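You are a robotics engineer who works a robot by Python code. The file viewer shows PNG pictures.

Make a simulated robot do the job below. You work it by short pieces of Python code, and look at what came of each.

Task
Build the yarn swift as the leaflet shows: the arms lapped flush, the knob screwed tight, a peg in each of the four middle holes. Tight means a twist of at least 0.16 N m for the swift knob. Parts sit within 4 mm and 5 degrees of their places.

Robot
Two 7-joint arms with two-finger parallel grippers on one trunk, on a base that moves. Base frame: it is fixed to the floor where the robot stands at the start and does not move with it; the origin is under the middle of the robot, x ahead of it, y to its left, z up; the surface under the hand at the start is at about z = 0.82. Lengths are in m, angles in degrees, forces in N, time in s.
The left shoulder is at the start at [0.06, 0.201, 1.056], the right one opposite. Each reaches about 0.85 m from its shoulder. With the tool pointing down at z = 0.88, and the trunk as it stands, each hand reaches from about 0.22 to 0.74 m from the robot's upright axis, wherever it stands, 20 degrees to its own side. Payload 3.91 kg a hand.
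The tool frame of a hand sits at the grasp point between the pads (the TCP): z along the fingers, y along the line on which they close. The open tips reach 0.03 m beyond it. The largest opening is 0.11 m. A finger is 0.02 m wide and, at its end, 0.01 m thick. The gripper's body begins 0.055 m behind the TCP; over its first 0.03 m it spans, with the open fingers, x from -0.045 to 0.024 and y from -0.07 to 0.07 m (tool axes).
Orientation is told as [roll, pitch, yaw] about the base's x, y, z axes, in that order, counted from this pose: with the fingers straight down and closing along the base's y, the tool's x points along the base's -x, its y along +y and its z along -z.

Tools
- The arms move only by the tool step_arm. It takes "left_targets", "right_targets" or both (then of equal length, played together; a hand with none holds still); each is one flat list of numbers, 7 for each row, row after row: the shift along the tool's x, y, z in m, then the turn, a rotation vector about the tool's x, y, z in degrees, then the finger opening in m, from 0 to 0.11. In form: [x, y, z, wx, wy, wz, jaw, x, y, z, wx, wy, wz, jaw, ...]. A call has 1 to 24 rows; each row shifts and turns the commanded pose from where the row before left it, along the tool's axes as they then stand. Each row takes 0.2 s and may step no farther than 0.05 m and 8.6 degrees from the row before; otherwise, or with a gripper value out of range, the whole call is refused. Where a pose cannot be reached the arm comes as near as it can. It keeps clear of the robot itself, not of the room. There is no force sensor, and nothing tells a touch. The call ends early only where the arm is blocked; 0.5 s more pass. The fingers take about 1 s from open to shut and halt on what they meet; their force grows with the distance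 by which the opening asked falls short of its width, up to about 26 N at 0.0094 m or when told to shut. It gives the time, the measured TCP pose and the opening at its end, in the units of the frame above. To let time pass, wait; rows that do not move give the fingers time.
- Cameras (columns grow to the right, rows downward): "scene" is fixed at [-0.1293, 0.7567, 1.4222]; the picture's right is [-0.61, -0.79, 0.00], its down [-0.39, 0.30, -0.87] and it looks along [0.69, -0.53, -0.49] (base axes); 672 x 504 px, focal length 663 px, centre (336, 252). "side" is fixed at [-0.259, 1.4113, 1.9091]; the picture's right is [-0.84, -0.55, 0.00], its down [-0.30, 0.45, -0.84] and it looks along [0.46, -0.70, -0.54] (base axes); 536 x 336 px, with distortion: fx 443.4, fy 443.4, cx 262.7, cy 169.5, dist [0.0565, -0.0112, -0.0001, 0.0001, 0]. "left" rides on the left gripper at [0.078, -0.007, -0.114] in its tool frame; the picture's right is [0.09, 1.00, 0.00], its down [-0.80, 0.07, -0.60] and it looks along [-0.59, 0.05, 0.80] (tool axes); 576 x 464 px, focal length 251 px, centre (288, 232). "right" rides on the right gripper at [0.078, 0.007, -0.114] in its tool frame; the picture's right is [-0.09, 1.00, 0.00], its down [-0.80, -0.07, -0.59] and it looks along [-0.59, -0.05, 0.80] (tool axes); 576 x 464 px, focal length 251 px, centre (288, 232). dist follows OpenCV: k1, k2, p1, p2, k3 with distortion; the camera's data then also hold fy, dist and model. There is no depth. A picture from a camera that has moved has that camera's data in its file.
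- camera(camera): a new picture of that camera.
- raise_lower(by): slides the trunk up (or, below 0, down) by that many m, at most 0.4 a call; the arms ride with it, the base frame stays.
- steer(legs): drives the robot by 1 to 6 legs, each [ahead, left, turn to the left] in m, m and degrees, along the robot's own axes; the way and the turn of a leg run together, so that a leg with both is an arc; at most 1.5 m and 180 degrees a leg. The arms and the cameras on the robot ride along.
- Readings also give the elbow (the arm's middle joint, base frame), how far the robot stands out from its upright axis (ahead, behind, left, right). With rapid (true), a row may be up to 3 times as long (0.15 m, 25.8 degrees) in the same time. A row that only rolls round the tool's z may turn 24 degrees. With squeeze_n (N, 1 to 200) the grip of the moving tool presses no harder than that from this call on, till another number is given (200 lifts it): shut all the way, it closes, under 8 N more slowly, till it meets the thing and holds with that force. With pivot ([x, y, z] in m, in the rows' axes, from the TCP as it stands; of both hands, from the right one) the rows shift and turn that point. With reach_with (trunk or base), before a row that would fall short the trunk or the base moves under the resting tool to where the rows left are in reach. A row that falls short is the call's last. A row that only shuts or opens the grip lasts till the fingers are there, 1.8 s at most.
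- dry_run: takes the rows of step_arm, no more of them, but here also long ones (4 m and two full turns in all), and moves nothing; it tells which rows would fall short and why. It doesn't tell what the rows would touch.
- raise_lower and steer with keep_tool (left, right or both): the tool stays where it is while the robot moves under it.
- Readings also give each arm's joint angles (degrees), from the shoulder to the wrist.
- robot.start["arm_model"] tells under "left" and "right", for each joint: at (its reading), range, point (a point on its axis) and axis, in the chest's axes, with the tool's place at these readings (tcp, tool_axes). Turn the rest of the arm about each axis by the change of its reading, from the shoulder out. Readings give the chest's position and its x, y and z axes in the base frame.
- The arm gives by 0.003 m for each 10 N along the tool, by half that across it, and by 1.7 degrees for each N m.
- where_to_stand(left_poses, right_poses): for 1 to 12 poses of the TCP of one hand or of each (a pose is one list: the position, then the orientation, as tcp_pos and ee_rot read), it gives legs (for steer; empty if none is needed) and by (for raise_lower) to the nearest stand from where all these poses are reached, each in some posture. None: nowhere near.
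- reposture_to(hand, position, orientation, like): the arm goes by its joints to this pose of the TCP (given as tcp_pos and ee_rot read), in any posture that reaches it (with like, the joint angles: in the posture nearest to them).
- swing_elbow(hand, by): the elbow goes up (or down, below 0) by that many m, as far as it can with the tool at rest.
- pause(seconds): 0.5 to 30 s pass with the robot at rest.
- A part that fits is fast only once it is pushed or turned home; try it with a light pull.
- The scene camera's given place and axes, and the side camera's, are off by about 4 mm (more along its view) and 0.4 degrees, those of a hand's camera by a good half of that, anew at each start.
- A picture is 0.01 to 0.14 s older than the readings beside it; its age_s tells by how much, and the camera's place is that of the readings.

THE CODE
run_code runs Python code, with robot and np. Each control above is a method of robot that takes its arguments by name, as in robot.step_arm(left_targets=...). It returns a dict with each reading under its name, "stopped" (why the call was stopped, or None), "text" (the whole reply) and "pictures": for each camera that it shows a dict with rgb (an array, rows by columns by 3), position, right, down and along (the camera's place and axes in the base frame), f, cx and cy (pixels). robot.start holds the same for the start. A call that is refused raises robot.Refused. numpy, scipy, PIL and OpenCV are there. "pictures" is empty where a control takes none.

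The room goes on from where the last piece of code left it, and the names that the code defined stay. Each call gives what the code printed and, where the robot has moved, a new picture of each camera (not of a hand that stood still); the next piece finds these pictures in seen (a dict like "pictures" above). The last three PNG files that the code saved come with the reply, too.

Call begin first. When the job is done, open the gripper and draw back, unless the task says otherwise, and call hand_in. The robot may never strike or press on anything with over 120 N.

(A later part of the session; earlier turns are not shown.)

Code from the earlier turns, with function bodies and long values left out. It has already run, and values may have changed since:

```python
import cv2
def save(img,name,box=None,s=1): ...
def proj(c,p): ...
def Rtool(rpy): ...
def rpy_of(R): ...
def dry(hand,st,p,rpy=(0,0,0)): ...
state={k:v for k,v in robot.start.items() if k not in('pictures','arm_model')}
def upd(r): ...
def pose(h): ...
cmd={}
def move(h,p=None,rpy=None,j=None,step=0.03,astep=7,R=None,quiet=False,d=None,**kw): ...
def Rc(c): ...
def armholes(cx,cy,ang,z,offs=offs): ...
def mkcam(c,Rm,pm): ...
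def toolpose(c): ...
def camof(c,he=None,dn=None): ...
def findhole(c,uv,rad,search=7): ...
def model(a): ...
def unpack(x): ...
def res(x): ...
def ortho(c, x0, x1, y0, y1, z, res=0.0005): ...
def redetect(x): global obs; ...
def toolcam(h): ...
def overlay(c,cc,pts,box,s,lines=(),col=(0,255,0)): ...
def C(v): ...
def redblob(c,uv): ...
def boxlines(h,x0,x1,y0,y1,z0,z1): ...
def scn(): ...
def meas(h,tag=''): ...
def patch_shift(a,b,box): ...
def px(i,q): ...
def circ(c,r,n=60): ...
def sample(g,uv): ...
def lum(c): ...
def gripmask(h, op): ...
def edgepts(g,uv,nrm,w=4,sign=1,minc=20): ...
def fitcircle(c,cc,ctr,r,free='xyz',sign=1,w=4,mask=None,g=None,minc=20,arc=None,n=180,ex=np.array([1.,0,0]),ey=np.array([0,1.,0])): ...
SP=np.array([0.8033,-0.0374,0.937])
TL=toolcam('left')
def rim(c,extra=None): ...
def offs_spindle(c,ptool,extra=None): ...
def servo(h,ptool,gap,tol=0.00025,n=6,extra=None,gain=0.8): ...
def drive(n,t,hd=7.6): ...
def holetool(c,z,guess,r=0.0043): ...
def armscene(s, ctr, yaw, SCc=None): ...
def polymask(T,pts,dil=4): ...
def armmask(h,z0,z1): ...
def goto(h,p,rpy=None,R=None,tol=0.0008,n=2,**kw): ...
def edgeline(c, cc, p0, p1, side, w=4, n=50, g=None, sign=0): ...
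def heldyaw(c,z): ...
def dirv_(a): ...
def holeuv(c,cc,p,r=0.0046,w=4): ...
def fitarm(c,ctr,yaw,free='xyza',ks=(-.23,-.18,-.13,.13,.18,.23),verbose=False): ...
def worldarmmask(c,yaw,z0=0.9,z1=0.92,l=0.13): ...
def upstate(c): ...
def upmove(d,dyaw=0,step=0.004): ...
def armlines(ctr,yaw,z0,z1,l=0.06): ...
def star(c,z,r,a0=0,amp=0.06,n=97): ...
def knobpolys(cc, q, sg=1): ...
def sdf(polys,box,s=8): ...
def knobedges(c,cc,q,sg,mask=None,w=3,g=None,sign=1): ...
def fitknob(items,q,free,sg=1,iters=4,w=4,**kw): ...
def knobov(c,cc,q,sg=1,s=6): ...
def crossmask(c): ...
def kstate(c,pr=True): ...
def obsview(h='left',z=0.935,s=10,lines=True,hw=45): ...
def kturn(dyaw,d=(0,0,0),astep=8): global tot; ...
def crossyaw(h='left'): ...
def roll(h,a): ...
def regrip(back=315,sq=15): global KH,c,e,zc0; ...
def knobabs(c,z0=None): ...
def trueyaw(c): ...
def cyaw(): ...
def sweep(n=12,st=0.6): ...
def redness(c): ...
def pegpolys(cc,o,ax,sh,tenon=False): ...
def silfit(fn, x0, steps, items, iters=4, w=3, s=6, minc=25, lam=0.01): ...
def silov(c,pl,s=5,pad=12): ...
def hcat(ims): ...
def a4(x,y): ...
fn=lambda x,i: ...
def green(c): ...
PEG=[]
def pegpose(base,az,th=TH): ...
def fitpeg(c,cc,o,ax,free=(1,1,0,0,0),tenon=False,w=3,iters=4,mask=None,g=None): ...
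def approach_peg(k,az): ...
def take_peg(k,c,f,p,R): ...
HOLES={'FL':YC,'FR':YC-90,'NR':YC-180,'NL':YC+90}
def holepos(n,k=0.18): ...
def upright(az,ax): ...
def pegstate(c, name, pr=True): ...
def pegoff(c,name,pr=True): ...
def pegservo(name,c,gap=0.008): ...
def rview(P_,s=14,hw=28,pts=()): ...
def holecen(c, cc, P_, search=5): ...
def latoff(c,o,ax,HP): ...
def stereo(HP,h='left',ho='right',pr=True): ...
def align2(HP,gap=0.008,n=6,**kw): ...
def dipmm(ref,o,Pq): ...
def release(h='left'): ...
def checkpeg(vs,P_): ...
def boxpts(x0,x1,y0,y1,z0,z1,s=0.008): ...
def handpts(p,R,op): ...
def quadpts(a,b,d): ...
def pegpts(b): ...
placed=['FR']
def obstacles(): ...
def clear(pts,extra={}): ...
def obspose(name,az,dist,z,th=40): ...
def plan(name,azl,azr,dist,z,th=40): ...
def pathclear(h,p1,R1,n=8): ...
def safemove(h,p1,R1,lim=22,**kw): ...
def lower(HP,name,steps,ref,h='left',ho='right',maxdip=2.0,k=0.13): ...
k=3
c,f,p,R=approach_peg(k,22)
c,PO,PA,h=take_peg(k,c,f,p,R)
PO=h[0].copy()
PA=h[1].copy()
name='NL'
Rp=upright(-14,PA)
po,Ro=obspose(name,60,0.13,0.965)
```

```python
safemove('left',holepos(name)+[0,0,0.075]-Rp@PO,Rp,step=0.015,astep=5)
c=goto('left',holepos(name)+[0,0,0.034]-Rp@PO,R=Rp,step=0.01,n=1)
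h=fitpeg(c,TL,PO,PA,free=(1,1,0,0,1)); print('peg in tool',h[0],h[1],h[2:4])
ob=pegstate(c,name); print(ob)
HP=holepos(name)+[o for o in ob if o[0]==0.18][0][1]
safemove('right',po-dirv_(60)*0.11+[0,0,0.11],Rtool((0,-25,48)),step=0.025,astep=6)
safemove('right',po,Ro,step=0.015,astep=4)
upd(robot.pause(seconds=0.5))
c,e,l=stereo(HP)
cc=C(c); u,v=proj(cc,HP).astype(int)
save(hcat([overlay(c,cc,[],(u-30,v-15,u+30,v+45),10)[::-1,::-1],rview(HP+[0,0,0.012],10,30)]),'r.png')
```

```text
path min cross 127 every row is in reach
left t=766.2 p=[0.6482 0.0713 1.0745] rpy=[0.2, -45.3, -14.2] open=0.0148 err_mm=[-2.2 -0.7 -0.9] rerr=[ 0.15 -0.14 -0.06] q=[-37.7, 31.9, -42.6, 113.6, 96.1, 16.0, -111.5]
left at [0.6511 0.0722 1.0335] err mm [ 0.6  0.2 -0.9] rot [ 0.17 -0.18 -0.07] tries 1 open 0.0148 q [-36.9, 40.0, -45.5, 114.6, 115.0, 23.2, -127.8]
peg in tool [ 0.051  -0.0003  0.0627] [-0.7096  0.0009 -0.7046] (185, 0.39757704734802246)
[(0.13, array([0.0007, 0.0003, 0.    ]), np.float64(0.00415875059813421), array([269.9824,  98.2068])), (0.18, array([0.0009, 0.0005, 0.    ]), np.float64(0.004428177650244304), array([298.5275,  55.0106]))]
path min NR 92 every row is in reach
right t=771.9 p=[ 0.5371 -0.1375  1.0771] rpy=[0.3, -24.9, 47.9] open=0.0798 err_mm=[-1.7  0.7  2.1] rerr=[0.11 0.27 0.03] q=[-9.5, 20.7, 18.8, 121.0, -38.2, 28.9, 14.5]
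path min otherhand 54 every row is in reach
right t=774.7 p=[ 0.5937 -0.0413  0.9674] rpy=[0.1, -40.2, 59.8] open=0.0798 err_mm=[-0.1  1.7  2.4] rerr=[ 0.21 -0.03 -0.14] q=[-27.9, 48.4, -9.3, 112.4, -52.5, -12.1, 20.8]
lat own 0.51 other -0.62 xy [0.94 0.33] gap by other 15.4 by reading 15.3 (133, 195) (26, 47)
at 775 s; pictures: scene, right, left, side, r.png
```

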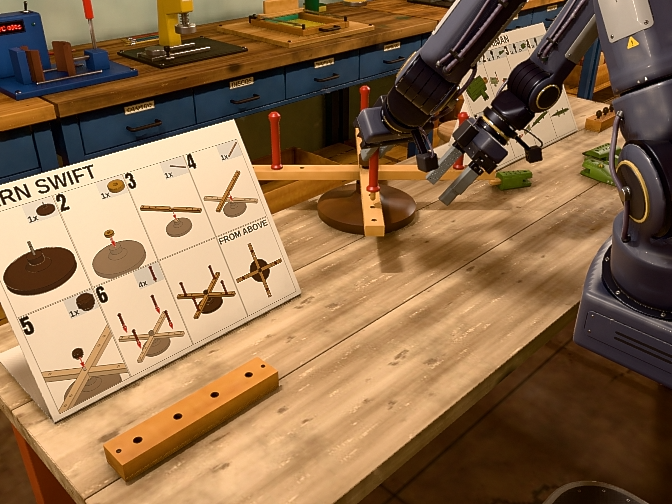

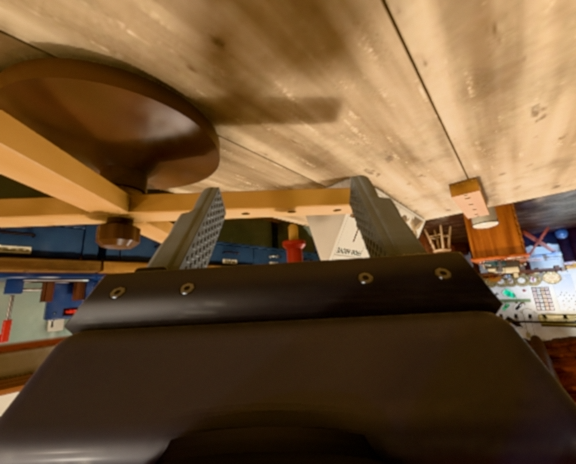

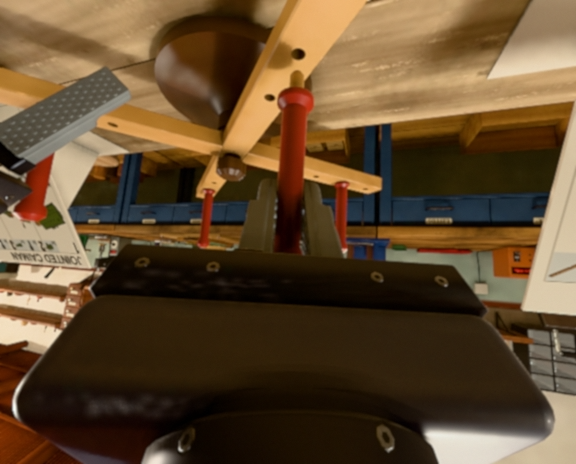

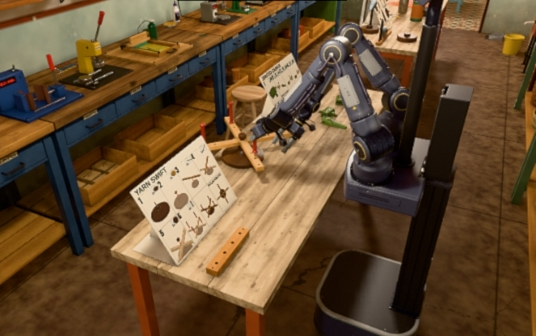

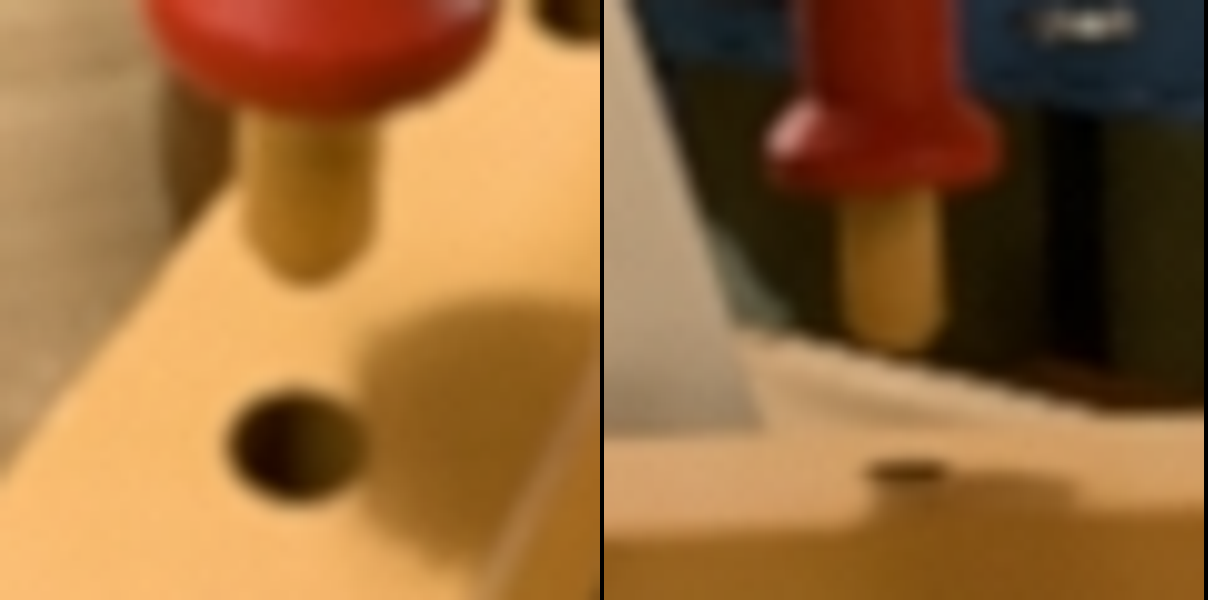

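```python
c,e=align2(HP,gap=0.009)
pt,Rt=c['tp']; print('collar',pt+Rt@PO,'HP',HP,'axis',Rt@PA)
cc=C(c); u,v=proj(cc,HP).astype(int)
save(hcat([overlay(c,cc,[],(u-30,v-15,u+30,v+45),10)[::-1,::-1],rview(HP+[0,0,0.005],10,30)]),'r.png')
```

```text
lat own 0.54 other -0.58 xy [0.92 0.37] gap by other 15.6 by reading 15.3 (120, 194) (28, 46)
lat own 0.77 other 0.57 xy [-0.16  0.82] gap by other 12.1 by reading 11.6 (94, 194) (19, 54)
lat own -1.80 other 0.47 xy [-1.53 -1.54] gap by other 9.7 by reading 8.4 (67, 194) (21, 59)
lat own 1.30 other -0.54 xy [1.31 1.06] gap by other 9.1 by reading 8.0 (60, 194) (24, 60)
lat own -1.51 other 0.25 xy [-1.12 -1.33] gap by other 9.3 by reading 8.4 (60, 194) (25, 61)
lat own 1.68 other 0.35 xy [0.59 1.6 ] gap by other 8.6 by reading 8.1 (60, 195) (25, 61)
lat own 0.48 other -0.35 xy [0.64 0.37] gap by other 8.6 by reading 7.7 (54, 194) (24, 62)
collar [0.6593 0.0685 0.9457] HP [0.6597 0.0701 0.92  ] axis [-0.0043 -0.0005  1.    ]
at 781 s; pictures: scene, left, side, r.png
```

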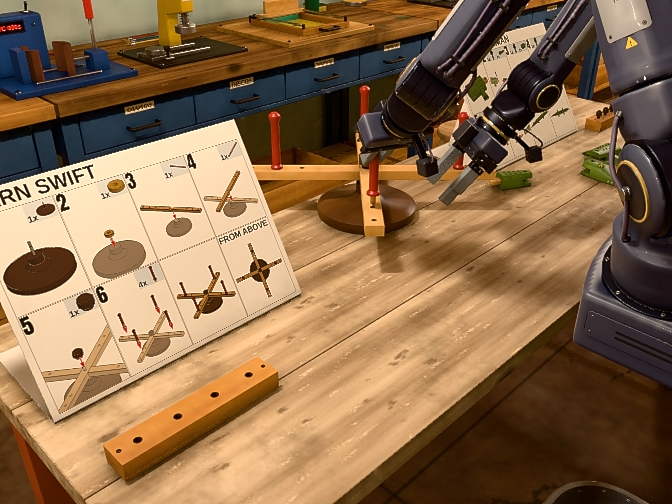

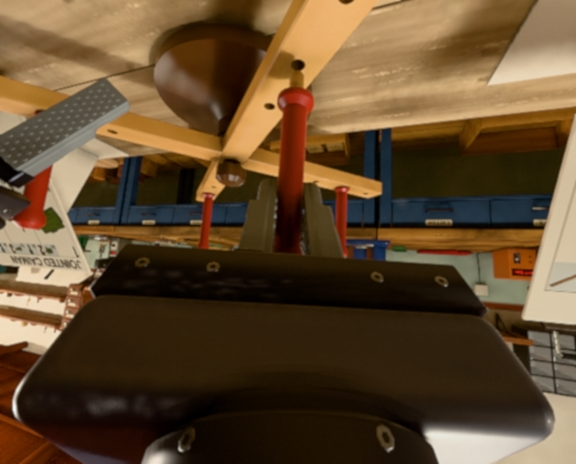

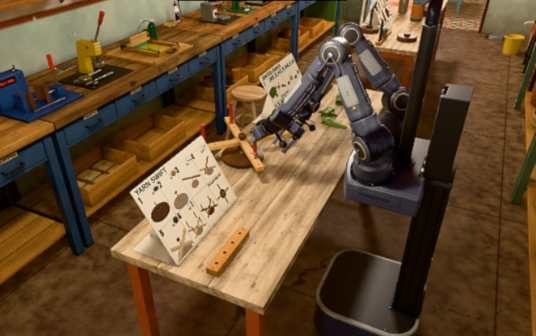

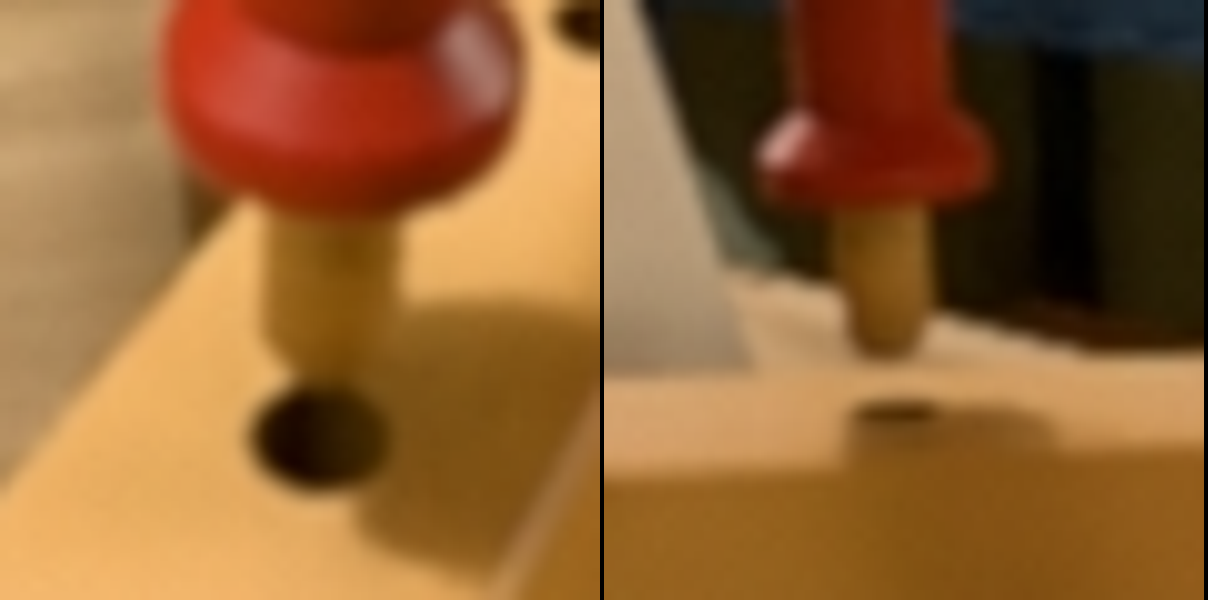

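```python
for i in range(2):
    upd(robot.pause(seconds=1.0)); c,e,l=stereo(HP); pt,Rt=c['tp']; print('   collar',pt+Rt@PO,'cmd',cmd['left'][0]+cmd['left'][1]@PO)
for i in range(3):
    if max(abs(l[0]),abs(l[1]))<0.0004 and e[2]<0.0075: break
    d=np.r_[-0.4*e[:2],-0.001 if e[2]>0.0065 else 0]
    move('left',d=d,quiet=True,step=0.002); upd(robot.pause(seconds=1.0)); c,e,l=stereo(HP); pt,Rt=c['tp']; print('   collar',pt+Rt@PO,'cmd',cmd['left'][0]+cmd['left'][1]@PO)
```

```text
lat own 0.52 other -0.30 xy [0.61 0.41] gap by other 8.7 by reading 7.8 (54, 194) (23, 62)
   collar [0.6594 0.0685 0.9458] cmd [0.6588 0.0689 0.9463]
lat own 0.52 other -0.14 xy [0.44 0.45] gap by other 8.7 by reading 7.8 (54, 194) (20, 62)
   collar [0.6594 0.0685 0.9458] cmd [0.6588 0.0689 0.9463]
lat own 0.44 other -0.10 xy [0.35 0.38] gap by other 8.0 by reading 7.1 (55, 194) (26, 63)
   collar [0.6586 0.0689 0.9451] cmd [0.6586 0.0687 0.9453]
lat own -0.15 other 0.08 xy [-0.17 -0.12] gap by other 7.1 by reading 6.2 (51, 194) (26, 63)
   collar [0.6582 0.0694 0.9442] cmd [0.6585 0.0686 0.9443]
at 787 s; pictures: scene, side
```

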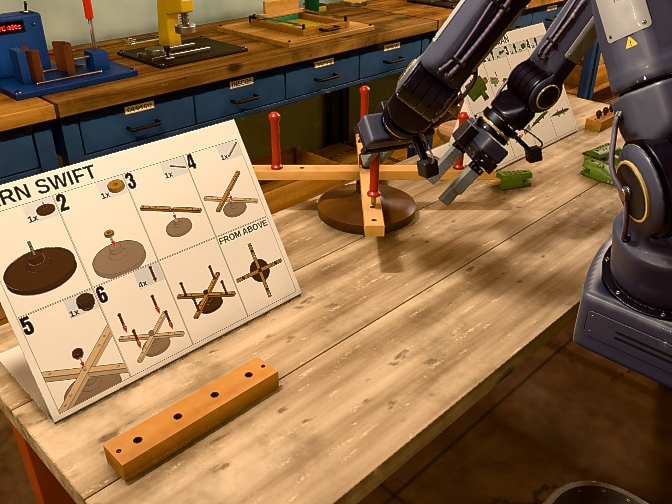

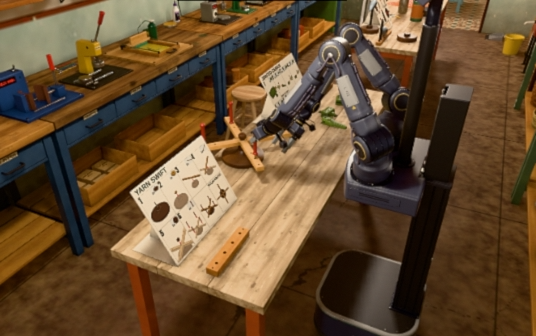

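```python
move('left',d=(0.0003,0.0,0),quiet=True,step=0.002)
ref=meas('right')
c,ims,gap=lower(HP,name,(0.003,0.003,0.002,0.002,0.002),ref,maxdip=1.5,k=0.13)
pt,Rt=c['tp']; print('collar',pt+Rt@PO,'cmd collar',cmd['left'][0]+cmd['left'][1]@PO)
save(hcat(ims[-4:]),'low.png')
```

```text
collar over level arm 21.3 dip 0.0 -> gap 21.4 lag 0.0 0.0148 [118.9, 25.6, -130.7]
collar over level arm 18.6 dip 0.0 -> gap 18.6 lag 0.3 0.0148 [119.9, 26.2, -131.3]
collar over level arm 15.3 dip -3.6 -> gap 11.7 lag -1.0 0.0148 [120.5, 26.7, -131.8]
collar over level arm 13.7 dip -1.4 -> gap 12.2 lag -0.7 0.0148 [121.0, 26.7, -131.9]
collar over level arm 11.8 dip 0.5 -> gap 12.3 lag -0.5 0.0148 [121.4, 26.9, -132.2]
collar [0.6585 0.0676 0.9318] cmd collar [0.6588 0.0686 0.9323]
at 793 s; pictures: scene, left, side, low.png
```

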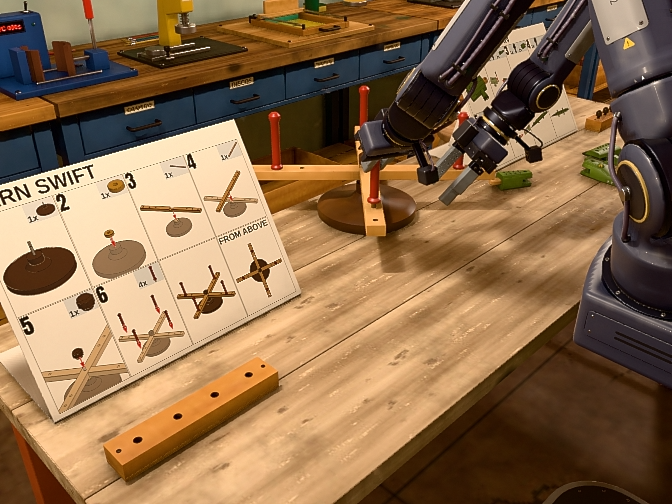

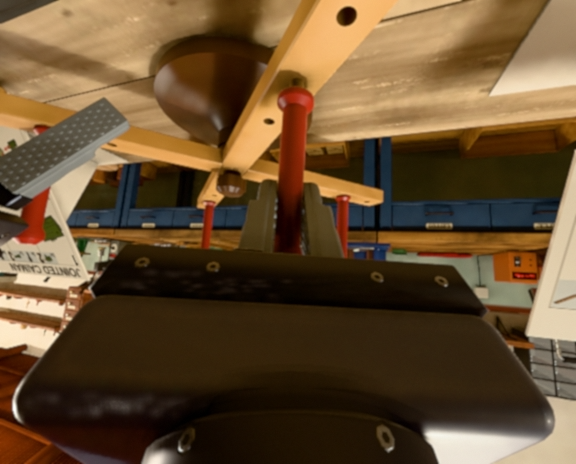

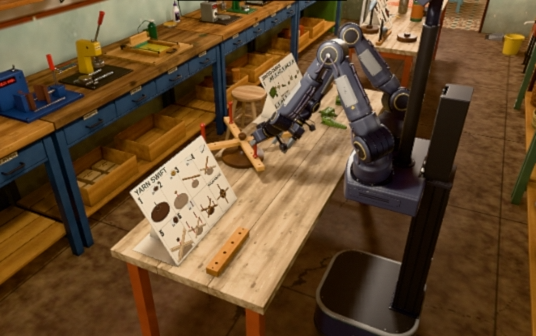

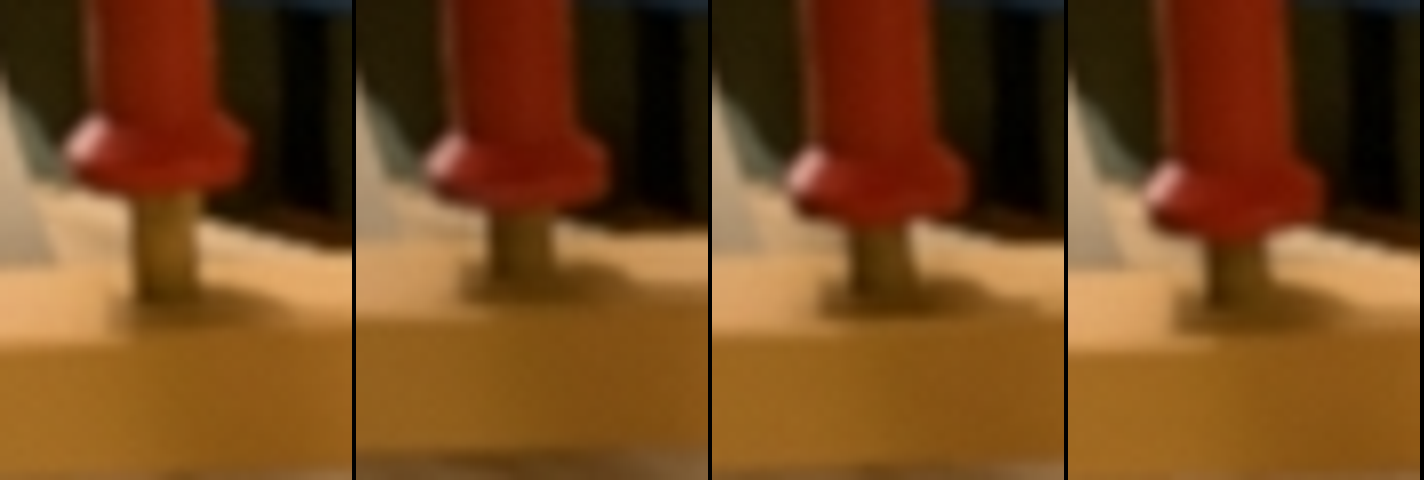

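```python
move('left',d=0.0006*dirv_(HOLES['NL']),quiet=True,step=0.002)
c,ims,gap=lower(HP,name,(0.0,0.0015,0.0015),ref,maxdip=2.0,k=0.13)
pt,Rt=c['tp']; print('collar',pt+Rt@PO,'cmd collar',cmd['left'][0]+cmd['left'][1]@PO)
save(hcat(ims[-4:]),'low.png')
```

```text
collar over level arm 11.9 dip 0.4 -> gap 12.3 lag -0.4 0.0148 [121.7, 27.3, -132.5]
collar over level arm 10.0 dip 0.4 -> gap 10.4 lag -0.8 0.0148 [121.9, 27.7, -132.7]
collar over level arm 9.9 dip 0.4 -> gap 10.4 lag 0.6 0.0148 [122.3, 28.0, -133.0]
collar [0.6574 0.0691 0.9299] cmd collar [0.6583 0.0689 0.9293]
at 796 s; pictures: scene, side, low.png
```

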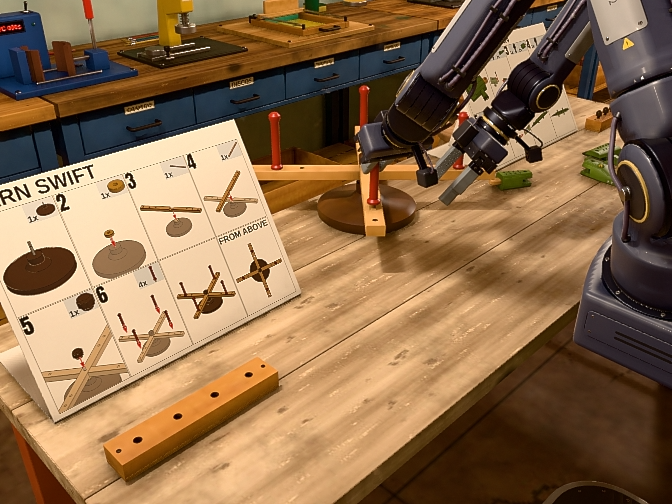

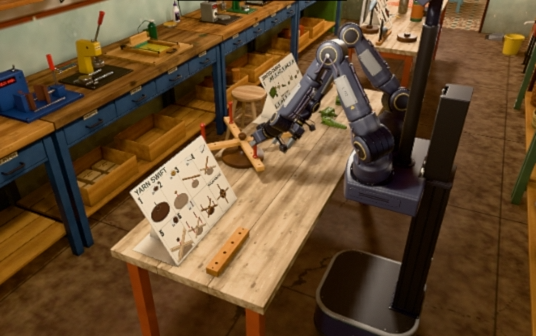

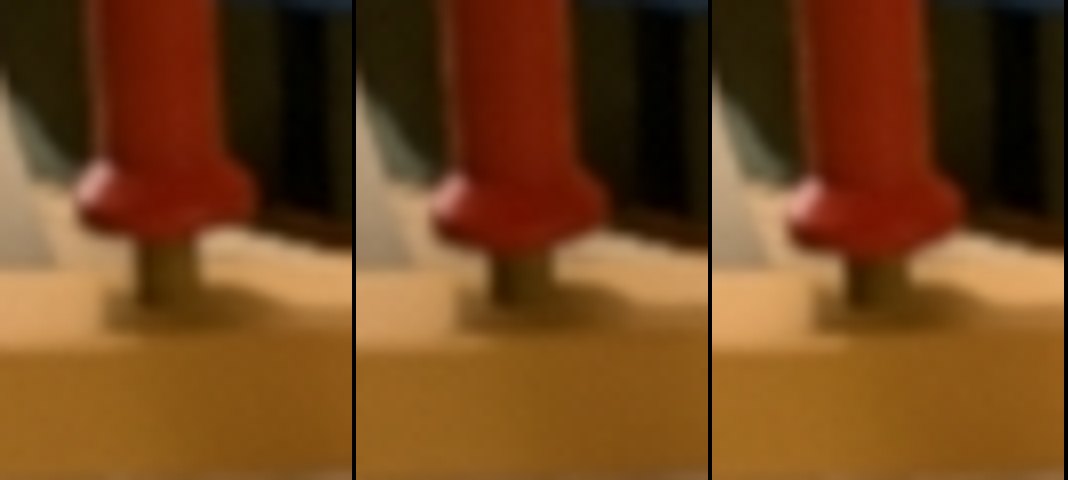

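```python
c,ims,gap=lower(HP,name,(0.002,0.002,0.002,0.002),ref,maxdip=2.0,k=0.13)
pt,Rt=c['tp']; print('collar',pt+Rt@PO,'cmd collar',cmd['left'][0]+cmd['left'][1]@PO)
save(hcat(ims[-4:]),'low.png')
```

```text
collar over level arm 6.9 dip 0.4 -> gap 7.2 lag -0.5 0.0148 [122.9, 28.4, -133.4]
collar over level arm 5.1 dip 0.4 -> gap 5.5 lag -0.3 0.0148 [123.5, 28.9, -133.8]
collar over level arm 2.5 dip 0.4 -> gap 2.8 lag -0.9 0.0148 [123.7, 29.0, -133.8]
collar over level arm 0.8 dip 0.4 -> gap 1.2 lag -0.5 0.0148 [124.2, 29.4, -134.2]
collar [0.6588 0.0688 0.9208] cmd collar [0.6583 0.0689 0.9213]
at 800 s; pictures: scene, left, side, low.png
```

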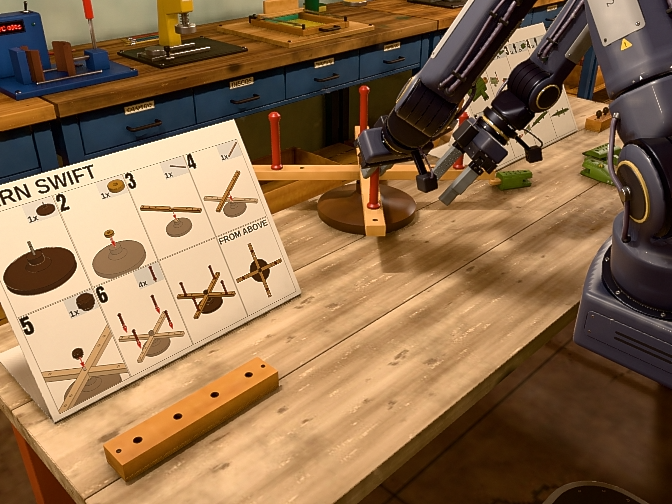

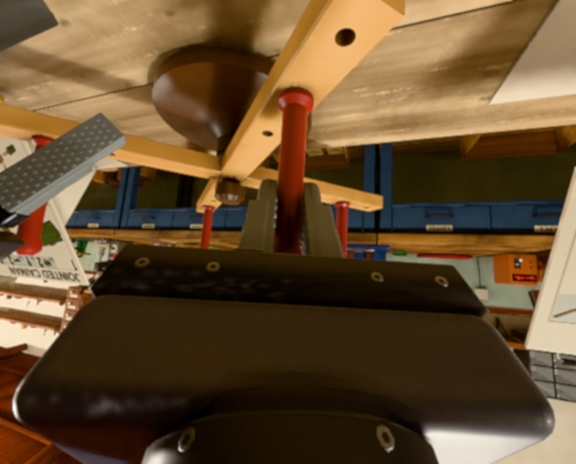

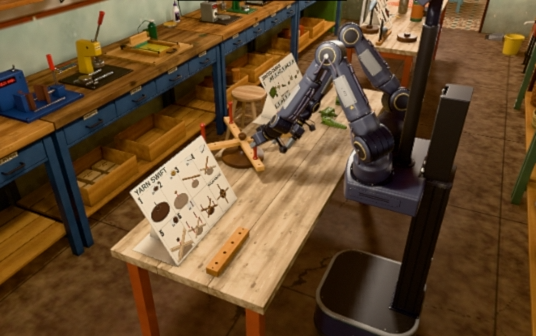

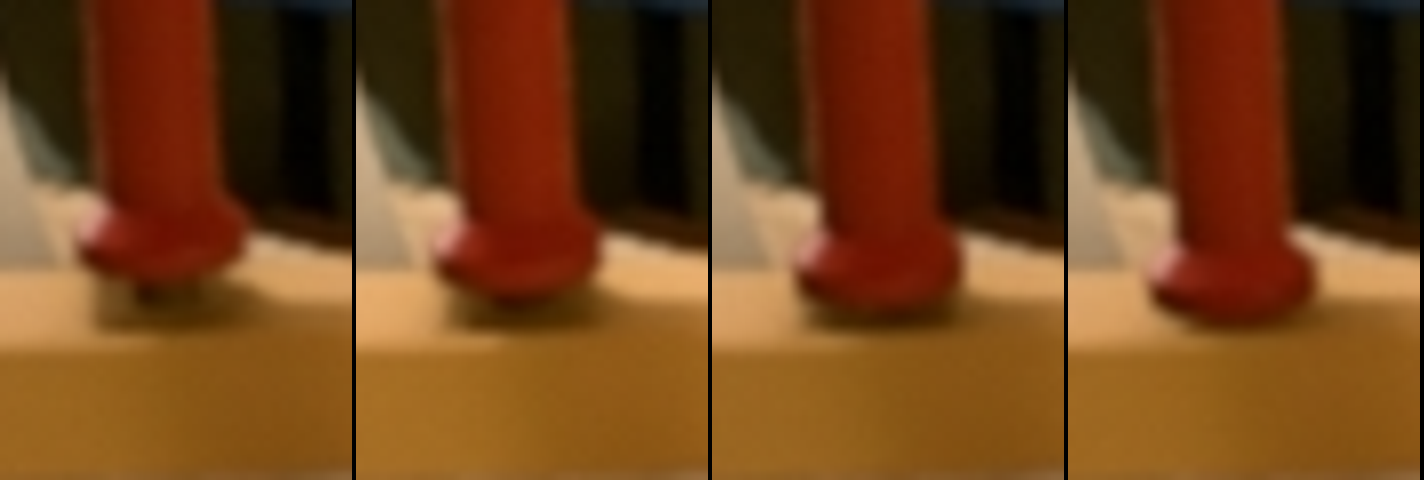

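```python
c,ims,gap=lower(HP,name,(0.001,),ref,maxdip=1.8,k=0.13)
c=release(); o=meas('right')
x,f2=checkpeg([c,o],HP)
cc=C(c); u,v=proj(cc,HP).astype(int)
save(hcat([overlay(c,cc,[],(u-30,v-25,u+30,v+35),10)[::-1,::-1], rview(HP,10,30)]),'l.png')
placed.append(name)
```

```text
collar over level arm 0.1 dip 0.4 -> gap 0.5 lag -0.2 0.0148 [124.3, 29.4, -134.2]
left t=804.9 p=[0.5974 0.0848 1.0533] rpy=[0.1, -45.3, -14.1] open=0.0397 err_mm=[-0.9  0.6 -0.2] rerr=[ 0.08 -0.12 -0.03] q=[-41.1, 30.2, -49.9, 124.2, 114.3, 21.8, -132.8]
peg at [0.6583 0.0682 0.9211] r 0.1793 tilt deg [0.9 0.1] 387 0.53
at 805 s; pictures: scene, left, side, l.png
```

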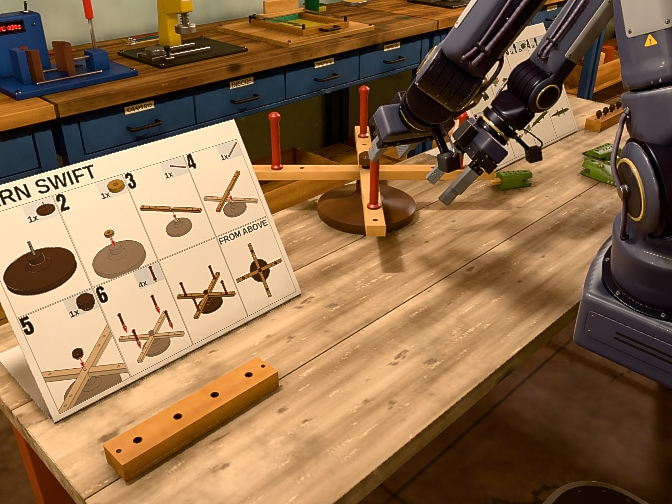

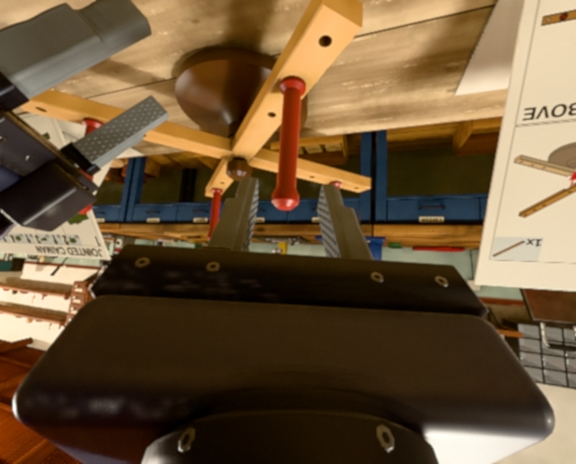

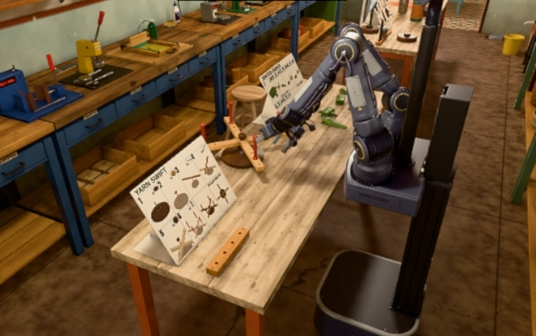

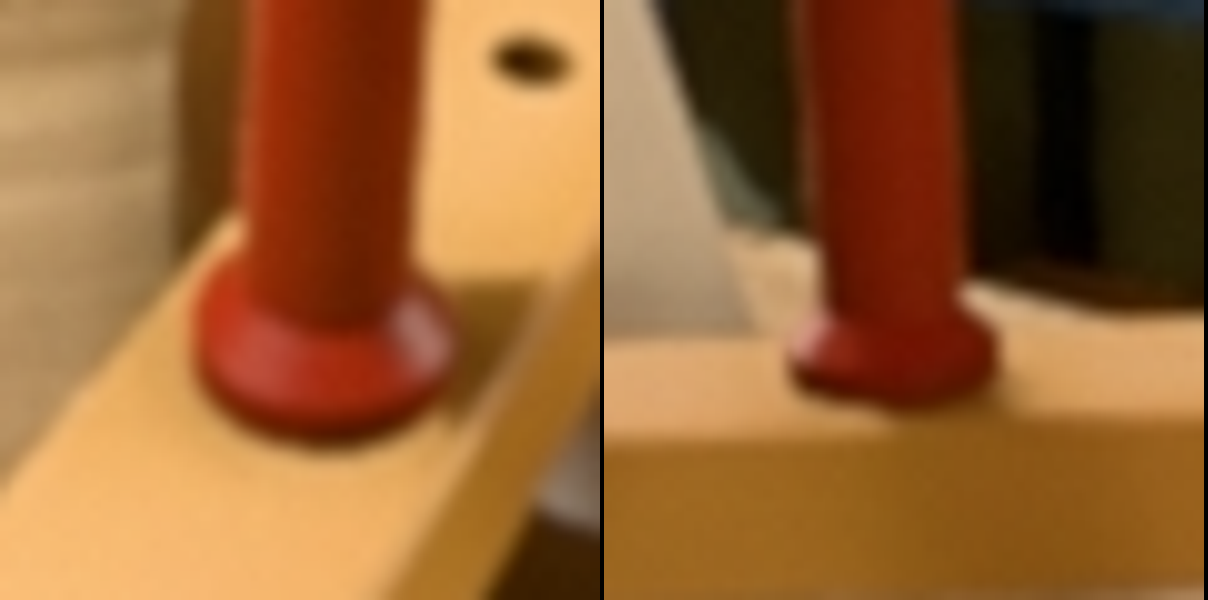

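```python
safemove('right',po-dirv_(60)*0.11+[0,0,0.11],Rtool((0,-25,48)),step=0.015,astep=4)
safemove('left',np.array([0.565,0.11,1.115]),Rtool((0,-45,-14)),lim=10,step=0.015,astep=4)
safemove('right',np.array([0.53,-0.20,1.08]),Rtool((0,-25,25)),step=0.015,astep=4)
upd(robot.pause(seconds=1.0))
vl=meas('left'); vr=meas('right'); vs=scn()
print(type(vs), vs.keys() if isinstance(vs,dict) else None)
```

```text
path min otherhand 72 every row is in reach
right t=808.0 p=[ 0.5374 -0.1376  1.0755] rpy=[0.2, -25.2, 48.0] open=0.0798 err_mm=[-1.4  0.6  0.5] rerr=[0.27 0.   0.08] q=[-7.0, 21.1, 21.7, 121.2, -40.2, 29.2, 16.2]
path min NL 26 every row is in reach
left t=809.3 p=[0.5638 0.1105 1.1163] rpy=[0.0, -45.3, -14.2] open=0.0397 err_mm=[-1.2  0.5  1.3] rerr=[-0.07 -0.29 -0.2 ] q=[-51.1, 11.8, -57.9, 125.6, 64.4, 13.2, -90.8]
path min NR 92 every row is in reach
right t=810.9 p=[ 0.5297 -0.1994  1.0798] rpy=[0.1, -25.2, 24.8] open=0.0798 err_mm=[-0.3  0.6 -0.2] rerr=[ 0.17 -0.14 -0.16] q=[-13.0, 12.2, 11.5, 128.2, -48.1, 30.3, 42.3]
<class 'dict'> dict_keys(['position', 'right', 'down', 'along', 'f', 'cx', 'cy', 'age_s', 'rgb', 'hand'])
at 812 s; pictures: scene, right, left, side
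```

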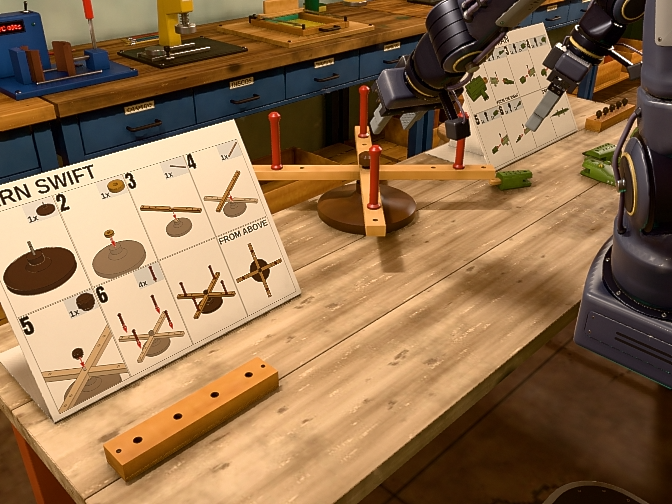

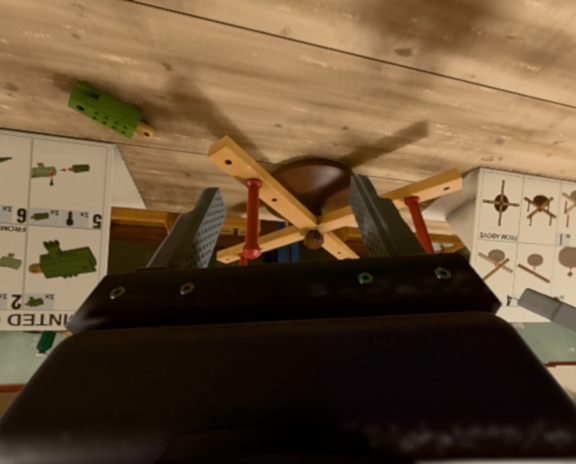

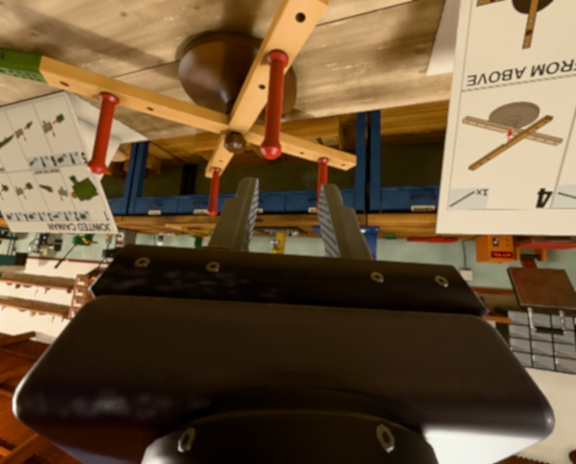

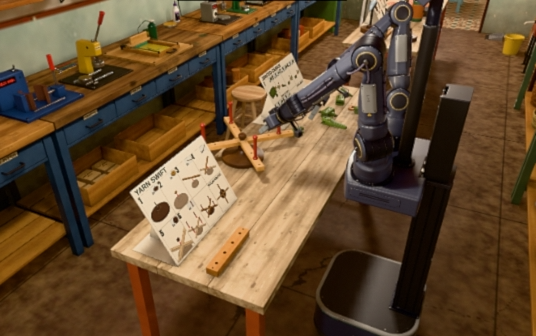

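```python
for nme in ('FR','FL','NR','NL'):
    try:
        print(nme,end=' '); checkpeg([vl,vr,vs] if nme in('NR','NL') else [vl,vs],holepos(nme))
    except Exception as ex: print(ex)
from PIL import Image
def crop(v,box,s,flip=False):
    a=v['rgb'][box[1]:box[3],box[0]:box[2]]
    a=cv2.resize(a,None,fx=s,fy=s,interpolation=cv2.INTER_CUBIC)
    return a[::-1,::-1] if flip else a
save(crop(vs,(240,70,520,250),4),'s.png')
save(crop(vl,(20,0,380,230),3,True),'l.png')
save(crop(vs,(100,230,310,380),5),'leaf.png')
```

```text
FR peg at [ 0.9479 -0.1441  0.9206] r 0.1797 tilt deg [-0.3 -1.2] 157 0.79
FL peg at [0.9132 0.1063 0.9191] r 0.1809 tilt deg [-0.4  0.8] 162 0.59
NR peg at [ 0.6953 -0.1815  0.9201] r 0.1801 tilt deg [-0.6  0.3] 464 0.43
NL peg at [0.659  0.0686 0.9198] r 0.1791 tilt deg [ 0.2 -0. ] 387 0.43
at 812 s; pictures: s.png, l.png, leaf.png
```

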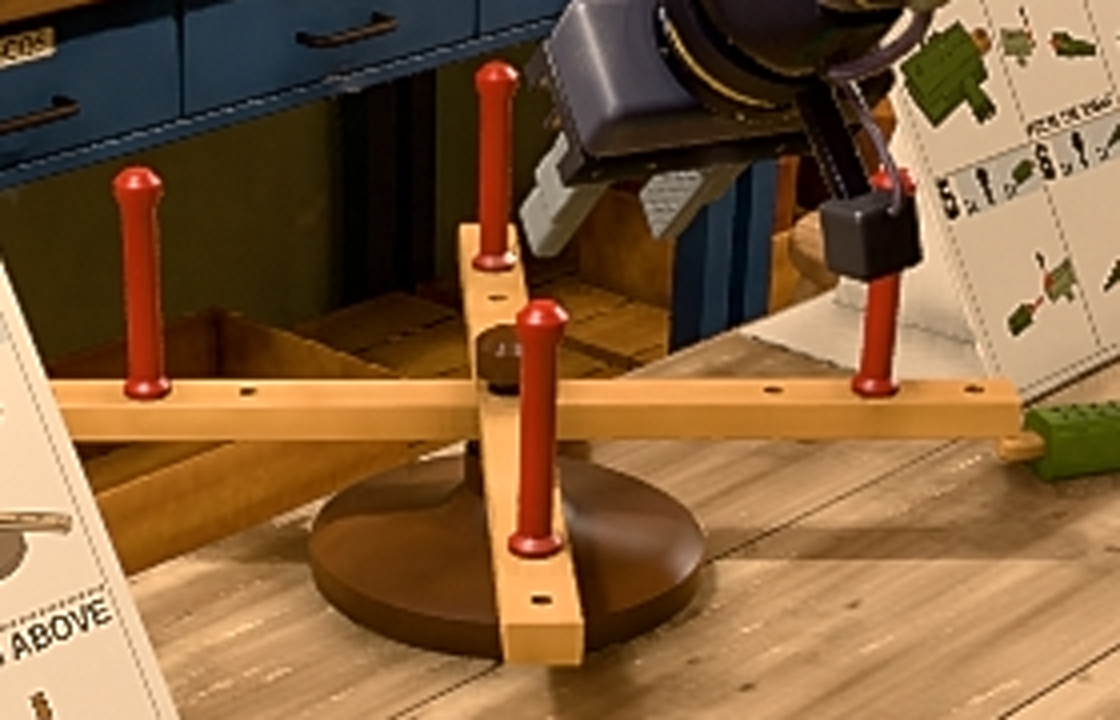

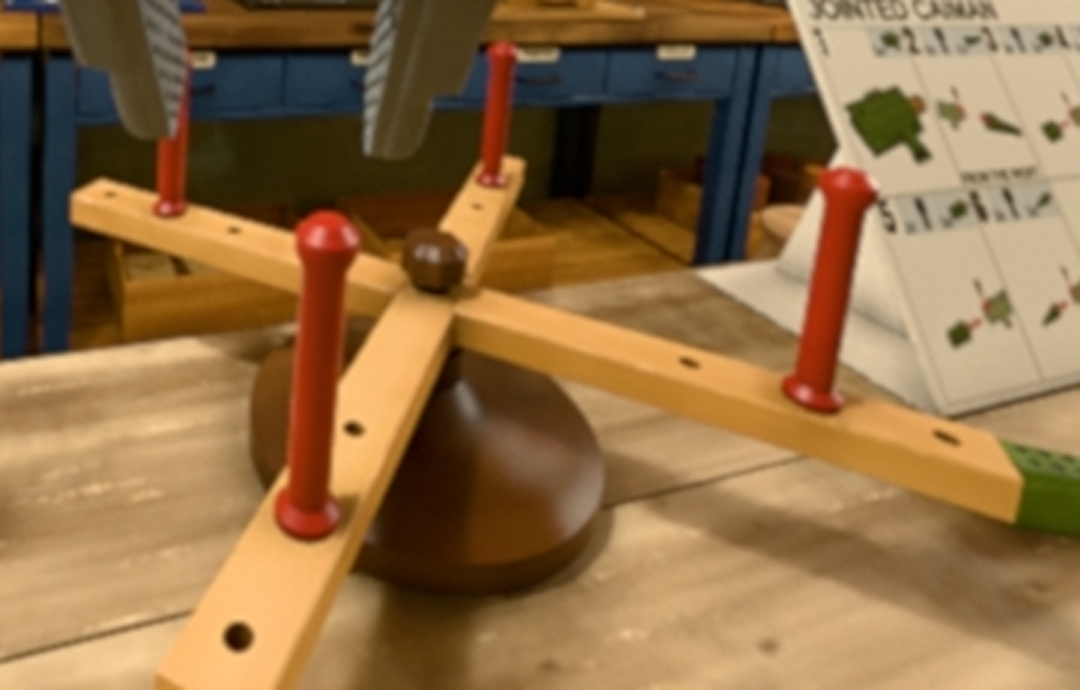

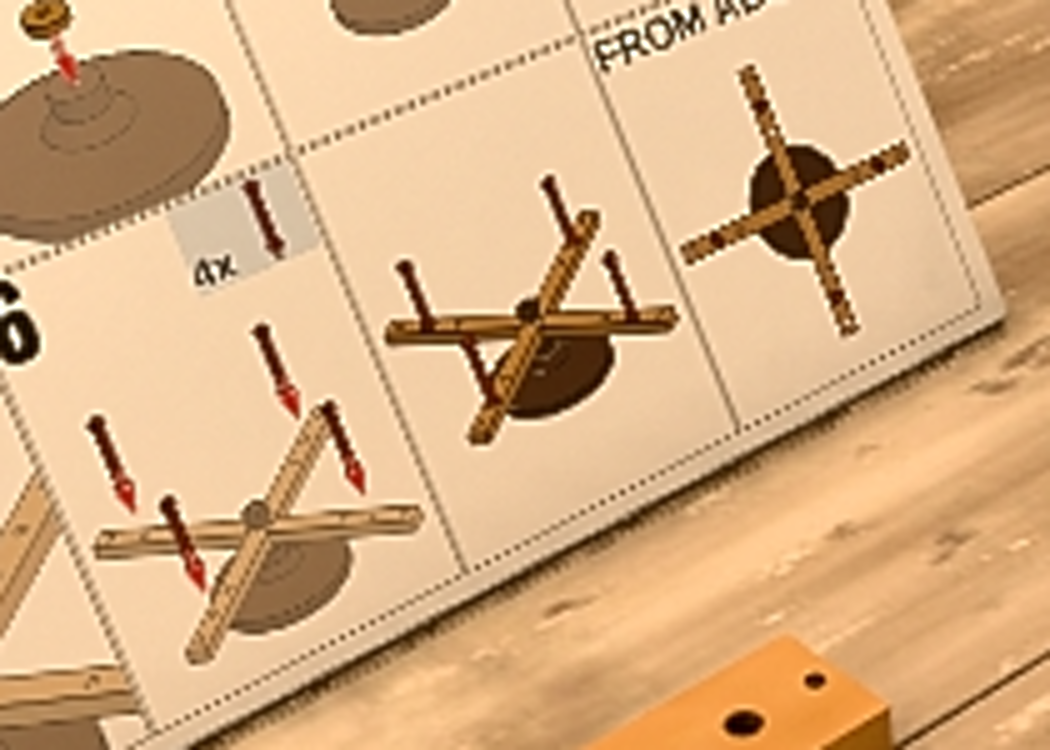

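```python
safemove('left',np.array([0.50,0.20,1.13]),Rtool((0,-40,-5)),step=0.02,astep=4)
ph=SP-dirv_(8)*0.21; ph[2]=0.93
safemove('right',np.array([0.54,-0.09,1.03]),Rtool((0,-38,8)),step=0.015,astep=4)
safemove('right',ph,Rtool((0,-45,8)),lim=40,step=0.012,astep=4)
upd(robot.pause(seconds=1.0))
o=meas('right'); cc=C(o); u,v=proj(cc,SP*[1,1,0]+[0,0,0.915]).astype(int); print(u,v)
save(overlay(o,cc,[SP*[1,1,0]+[0,0,z] for z in (0.949,)],(u-55,v-45,u+55,v+40),9)[::-1,::-1],'hub.png')
```

```text
path min NL 92 every row is in reach
left t=813.5 p=[0.4993 0.2006 1.1294] rpy=[-0.4, -40.0, -4.9] open=0.0397 err_mm=[-0.7  0.6 -0.6] rerr=[-0.31  0.03 -0.16] q=[-95.4, 13.0, -119.6, 126.5, 43.0, 25.6, -74.0]
path min NR 111 every row is in reach
right t=816.2 p=[ 0.5401 -0.0902  1.0301] rpy=[0.2, -37.9, 8.0] open=0.0798 err_mm=[ 0.1 -0.2  0.1] rerr=[0.14 0.12 0.12] q=[-39.9, 37.1, 2.3, 123.4, -92.4, 38.6, 119.3]
path min cross 70 every row is in reach
right t=818.8 p=[ 0.5936 -0.0677  0.9317] rpy=[-0.1, -45.0, 8.1] open=0.0798 err_mm=[-1.7 -1.1  1.7] rerr=[-0.07 -0.01  0.03] q=[-34.0, 59.4, 0.0, 114.6, -123.0, 44.8, 146.0]
295 237
at 820 s; pictures: scene, right, left, side, hub.png
```

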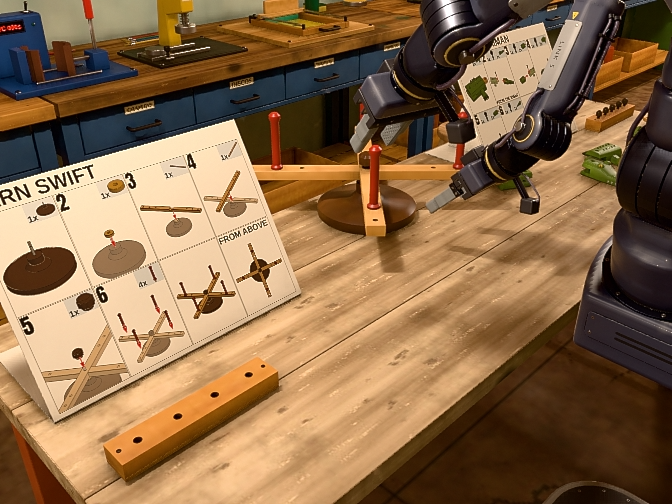

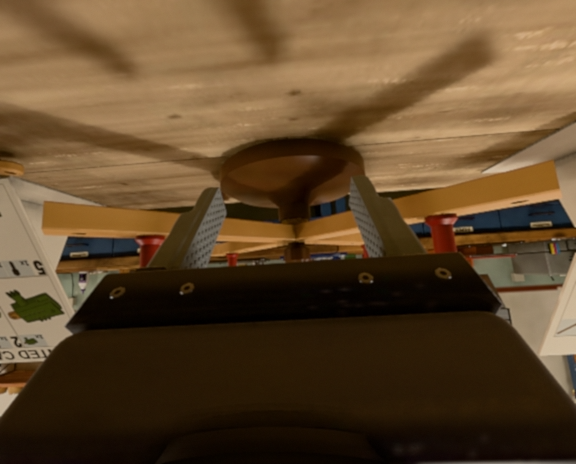

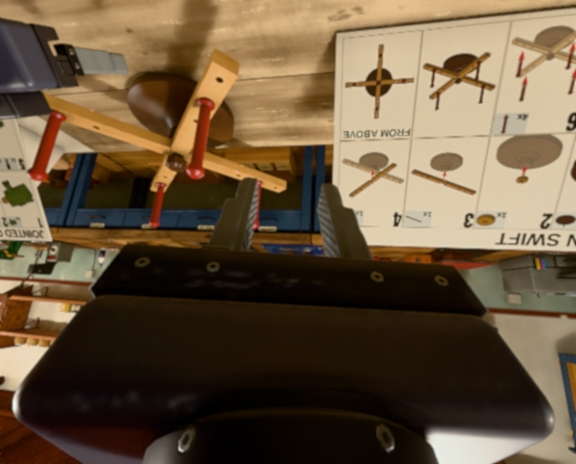

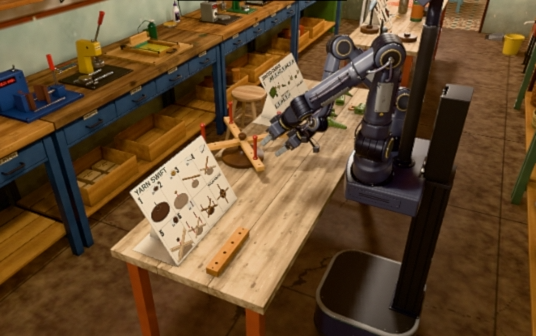

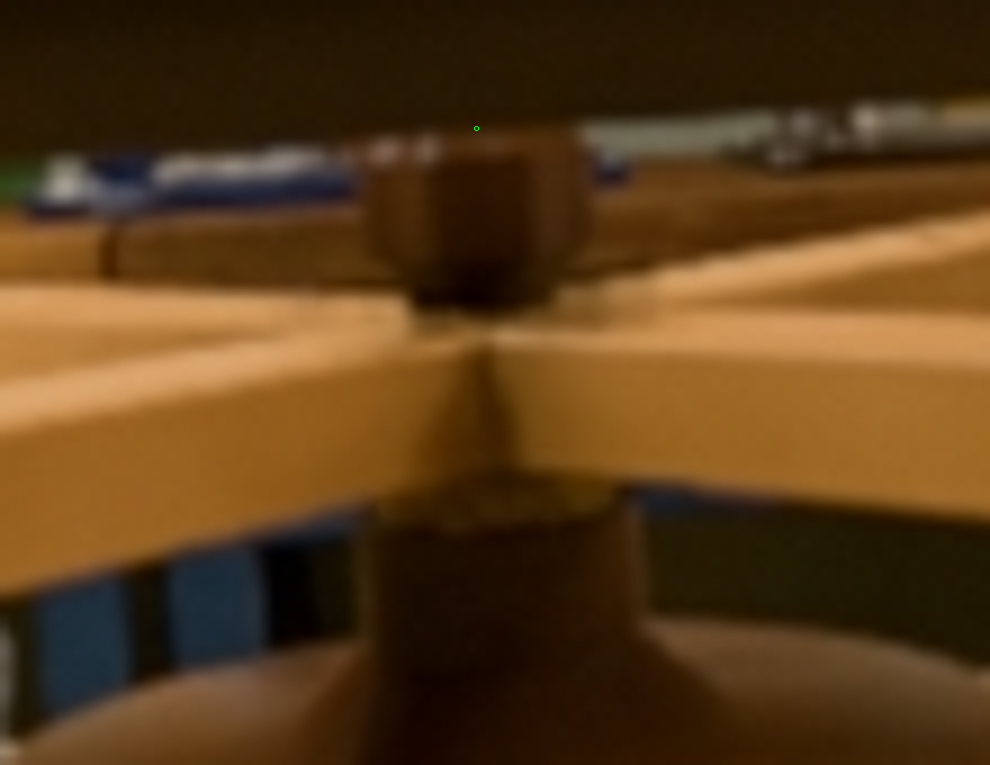

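```python
safemove('right',np.array([0.54,-0.09,1.03]),Rtool((0,-38,8)),step=0.015,astep=4)
safemove('right',np.array([0.50,-0.33,1.13]),Rtool((0,-10,8)),step=0.02,astep=4)
move('left',j=0.09,quiet=True); move('right',j=0.09,quiet=True)
drive(-0.05,-0.16)
upd(robot.pause(seconds=2.0))
vs=scn(); s0=robot.start['pictures']['scene']['rgb']
save(np.hstack([s0,vs['rgb']]),'cmp.png')
sd=robot.camera(camera='side')['pictures']['side']['rgb']; sd0=robot.start['pictures']['side']['rgb']
save(np.hstack([cv2.resize(a[40:300,100:420],None,fx=2.3,fy=2.3,interpolation=cv2.INTER_CUBIC) for a in (sd0,sd)]),'cmp2.png')
print(pose('left')[0],pose('right')[0],state['left_opening'],state['right_opening'])
```

```text
path min cross 70 every row is in reach
right t=821.8 p=[ 0.5385 -0.0904  1.0325] rpy=[0.1, -38.3, 8.1] open=0.0798 err_mm=[-1.5 -0.4  2.5] rerr=[ 0.12 -0.29  0.16] q=[-39.9, 36.8, 2.4, 123.6, -92.6, 38.7, 119.5]
path min NR 115 every row is in reach
right t=825.5 p=[ 0.4981 -0.3309  1.1295] rpy=[-0.1, -10.2, 8.0] open=0.0798 err_mm=[-1.9 -0.9 -0.5] rerr=[-0.07 -0.21 -0.02] q=[-8.0, -3.7, 0.5, 122.6, -25.7, 56.1, 19.5]
drive None n,t -0.053 -0.158 [-0.0315, -0.1635, 7.5] [-0.589, 0.001] 0.0906 0.0893
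[0.3441 0.1821 1.13  ] [ 0.3446 -0.3476  1.1312] 0.0906 0.0893
at 831 s; pictures: scene, right, left, side, cmp.png, cmp2.png
```

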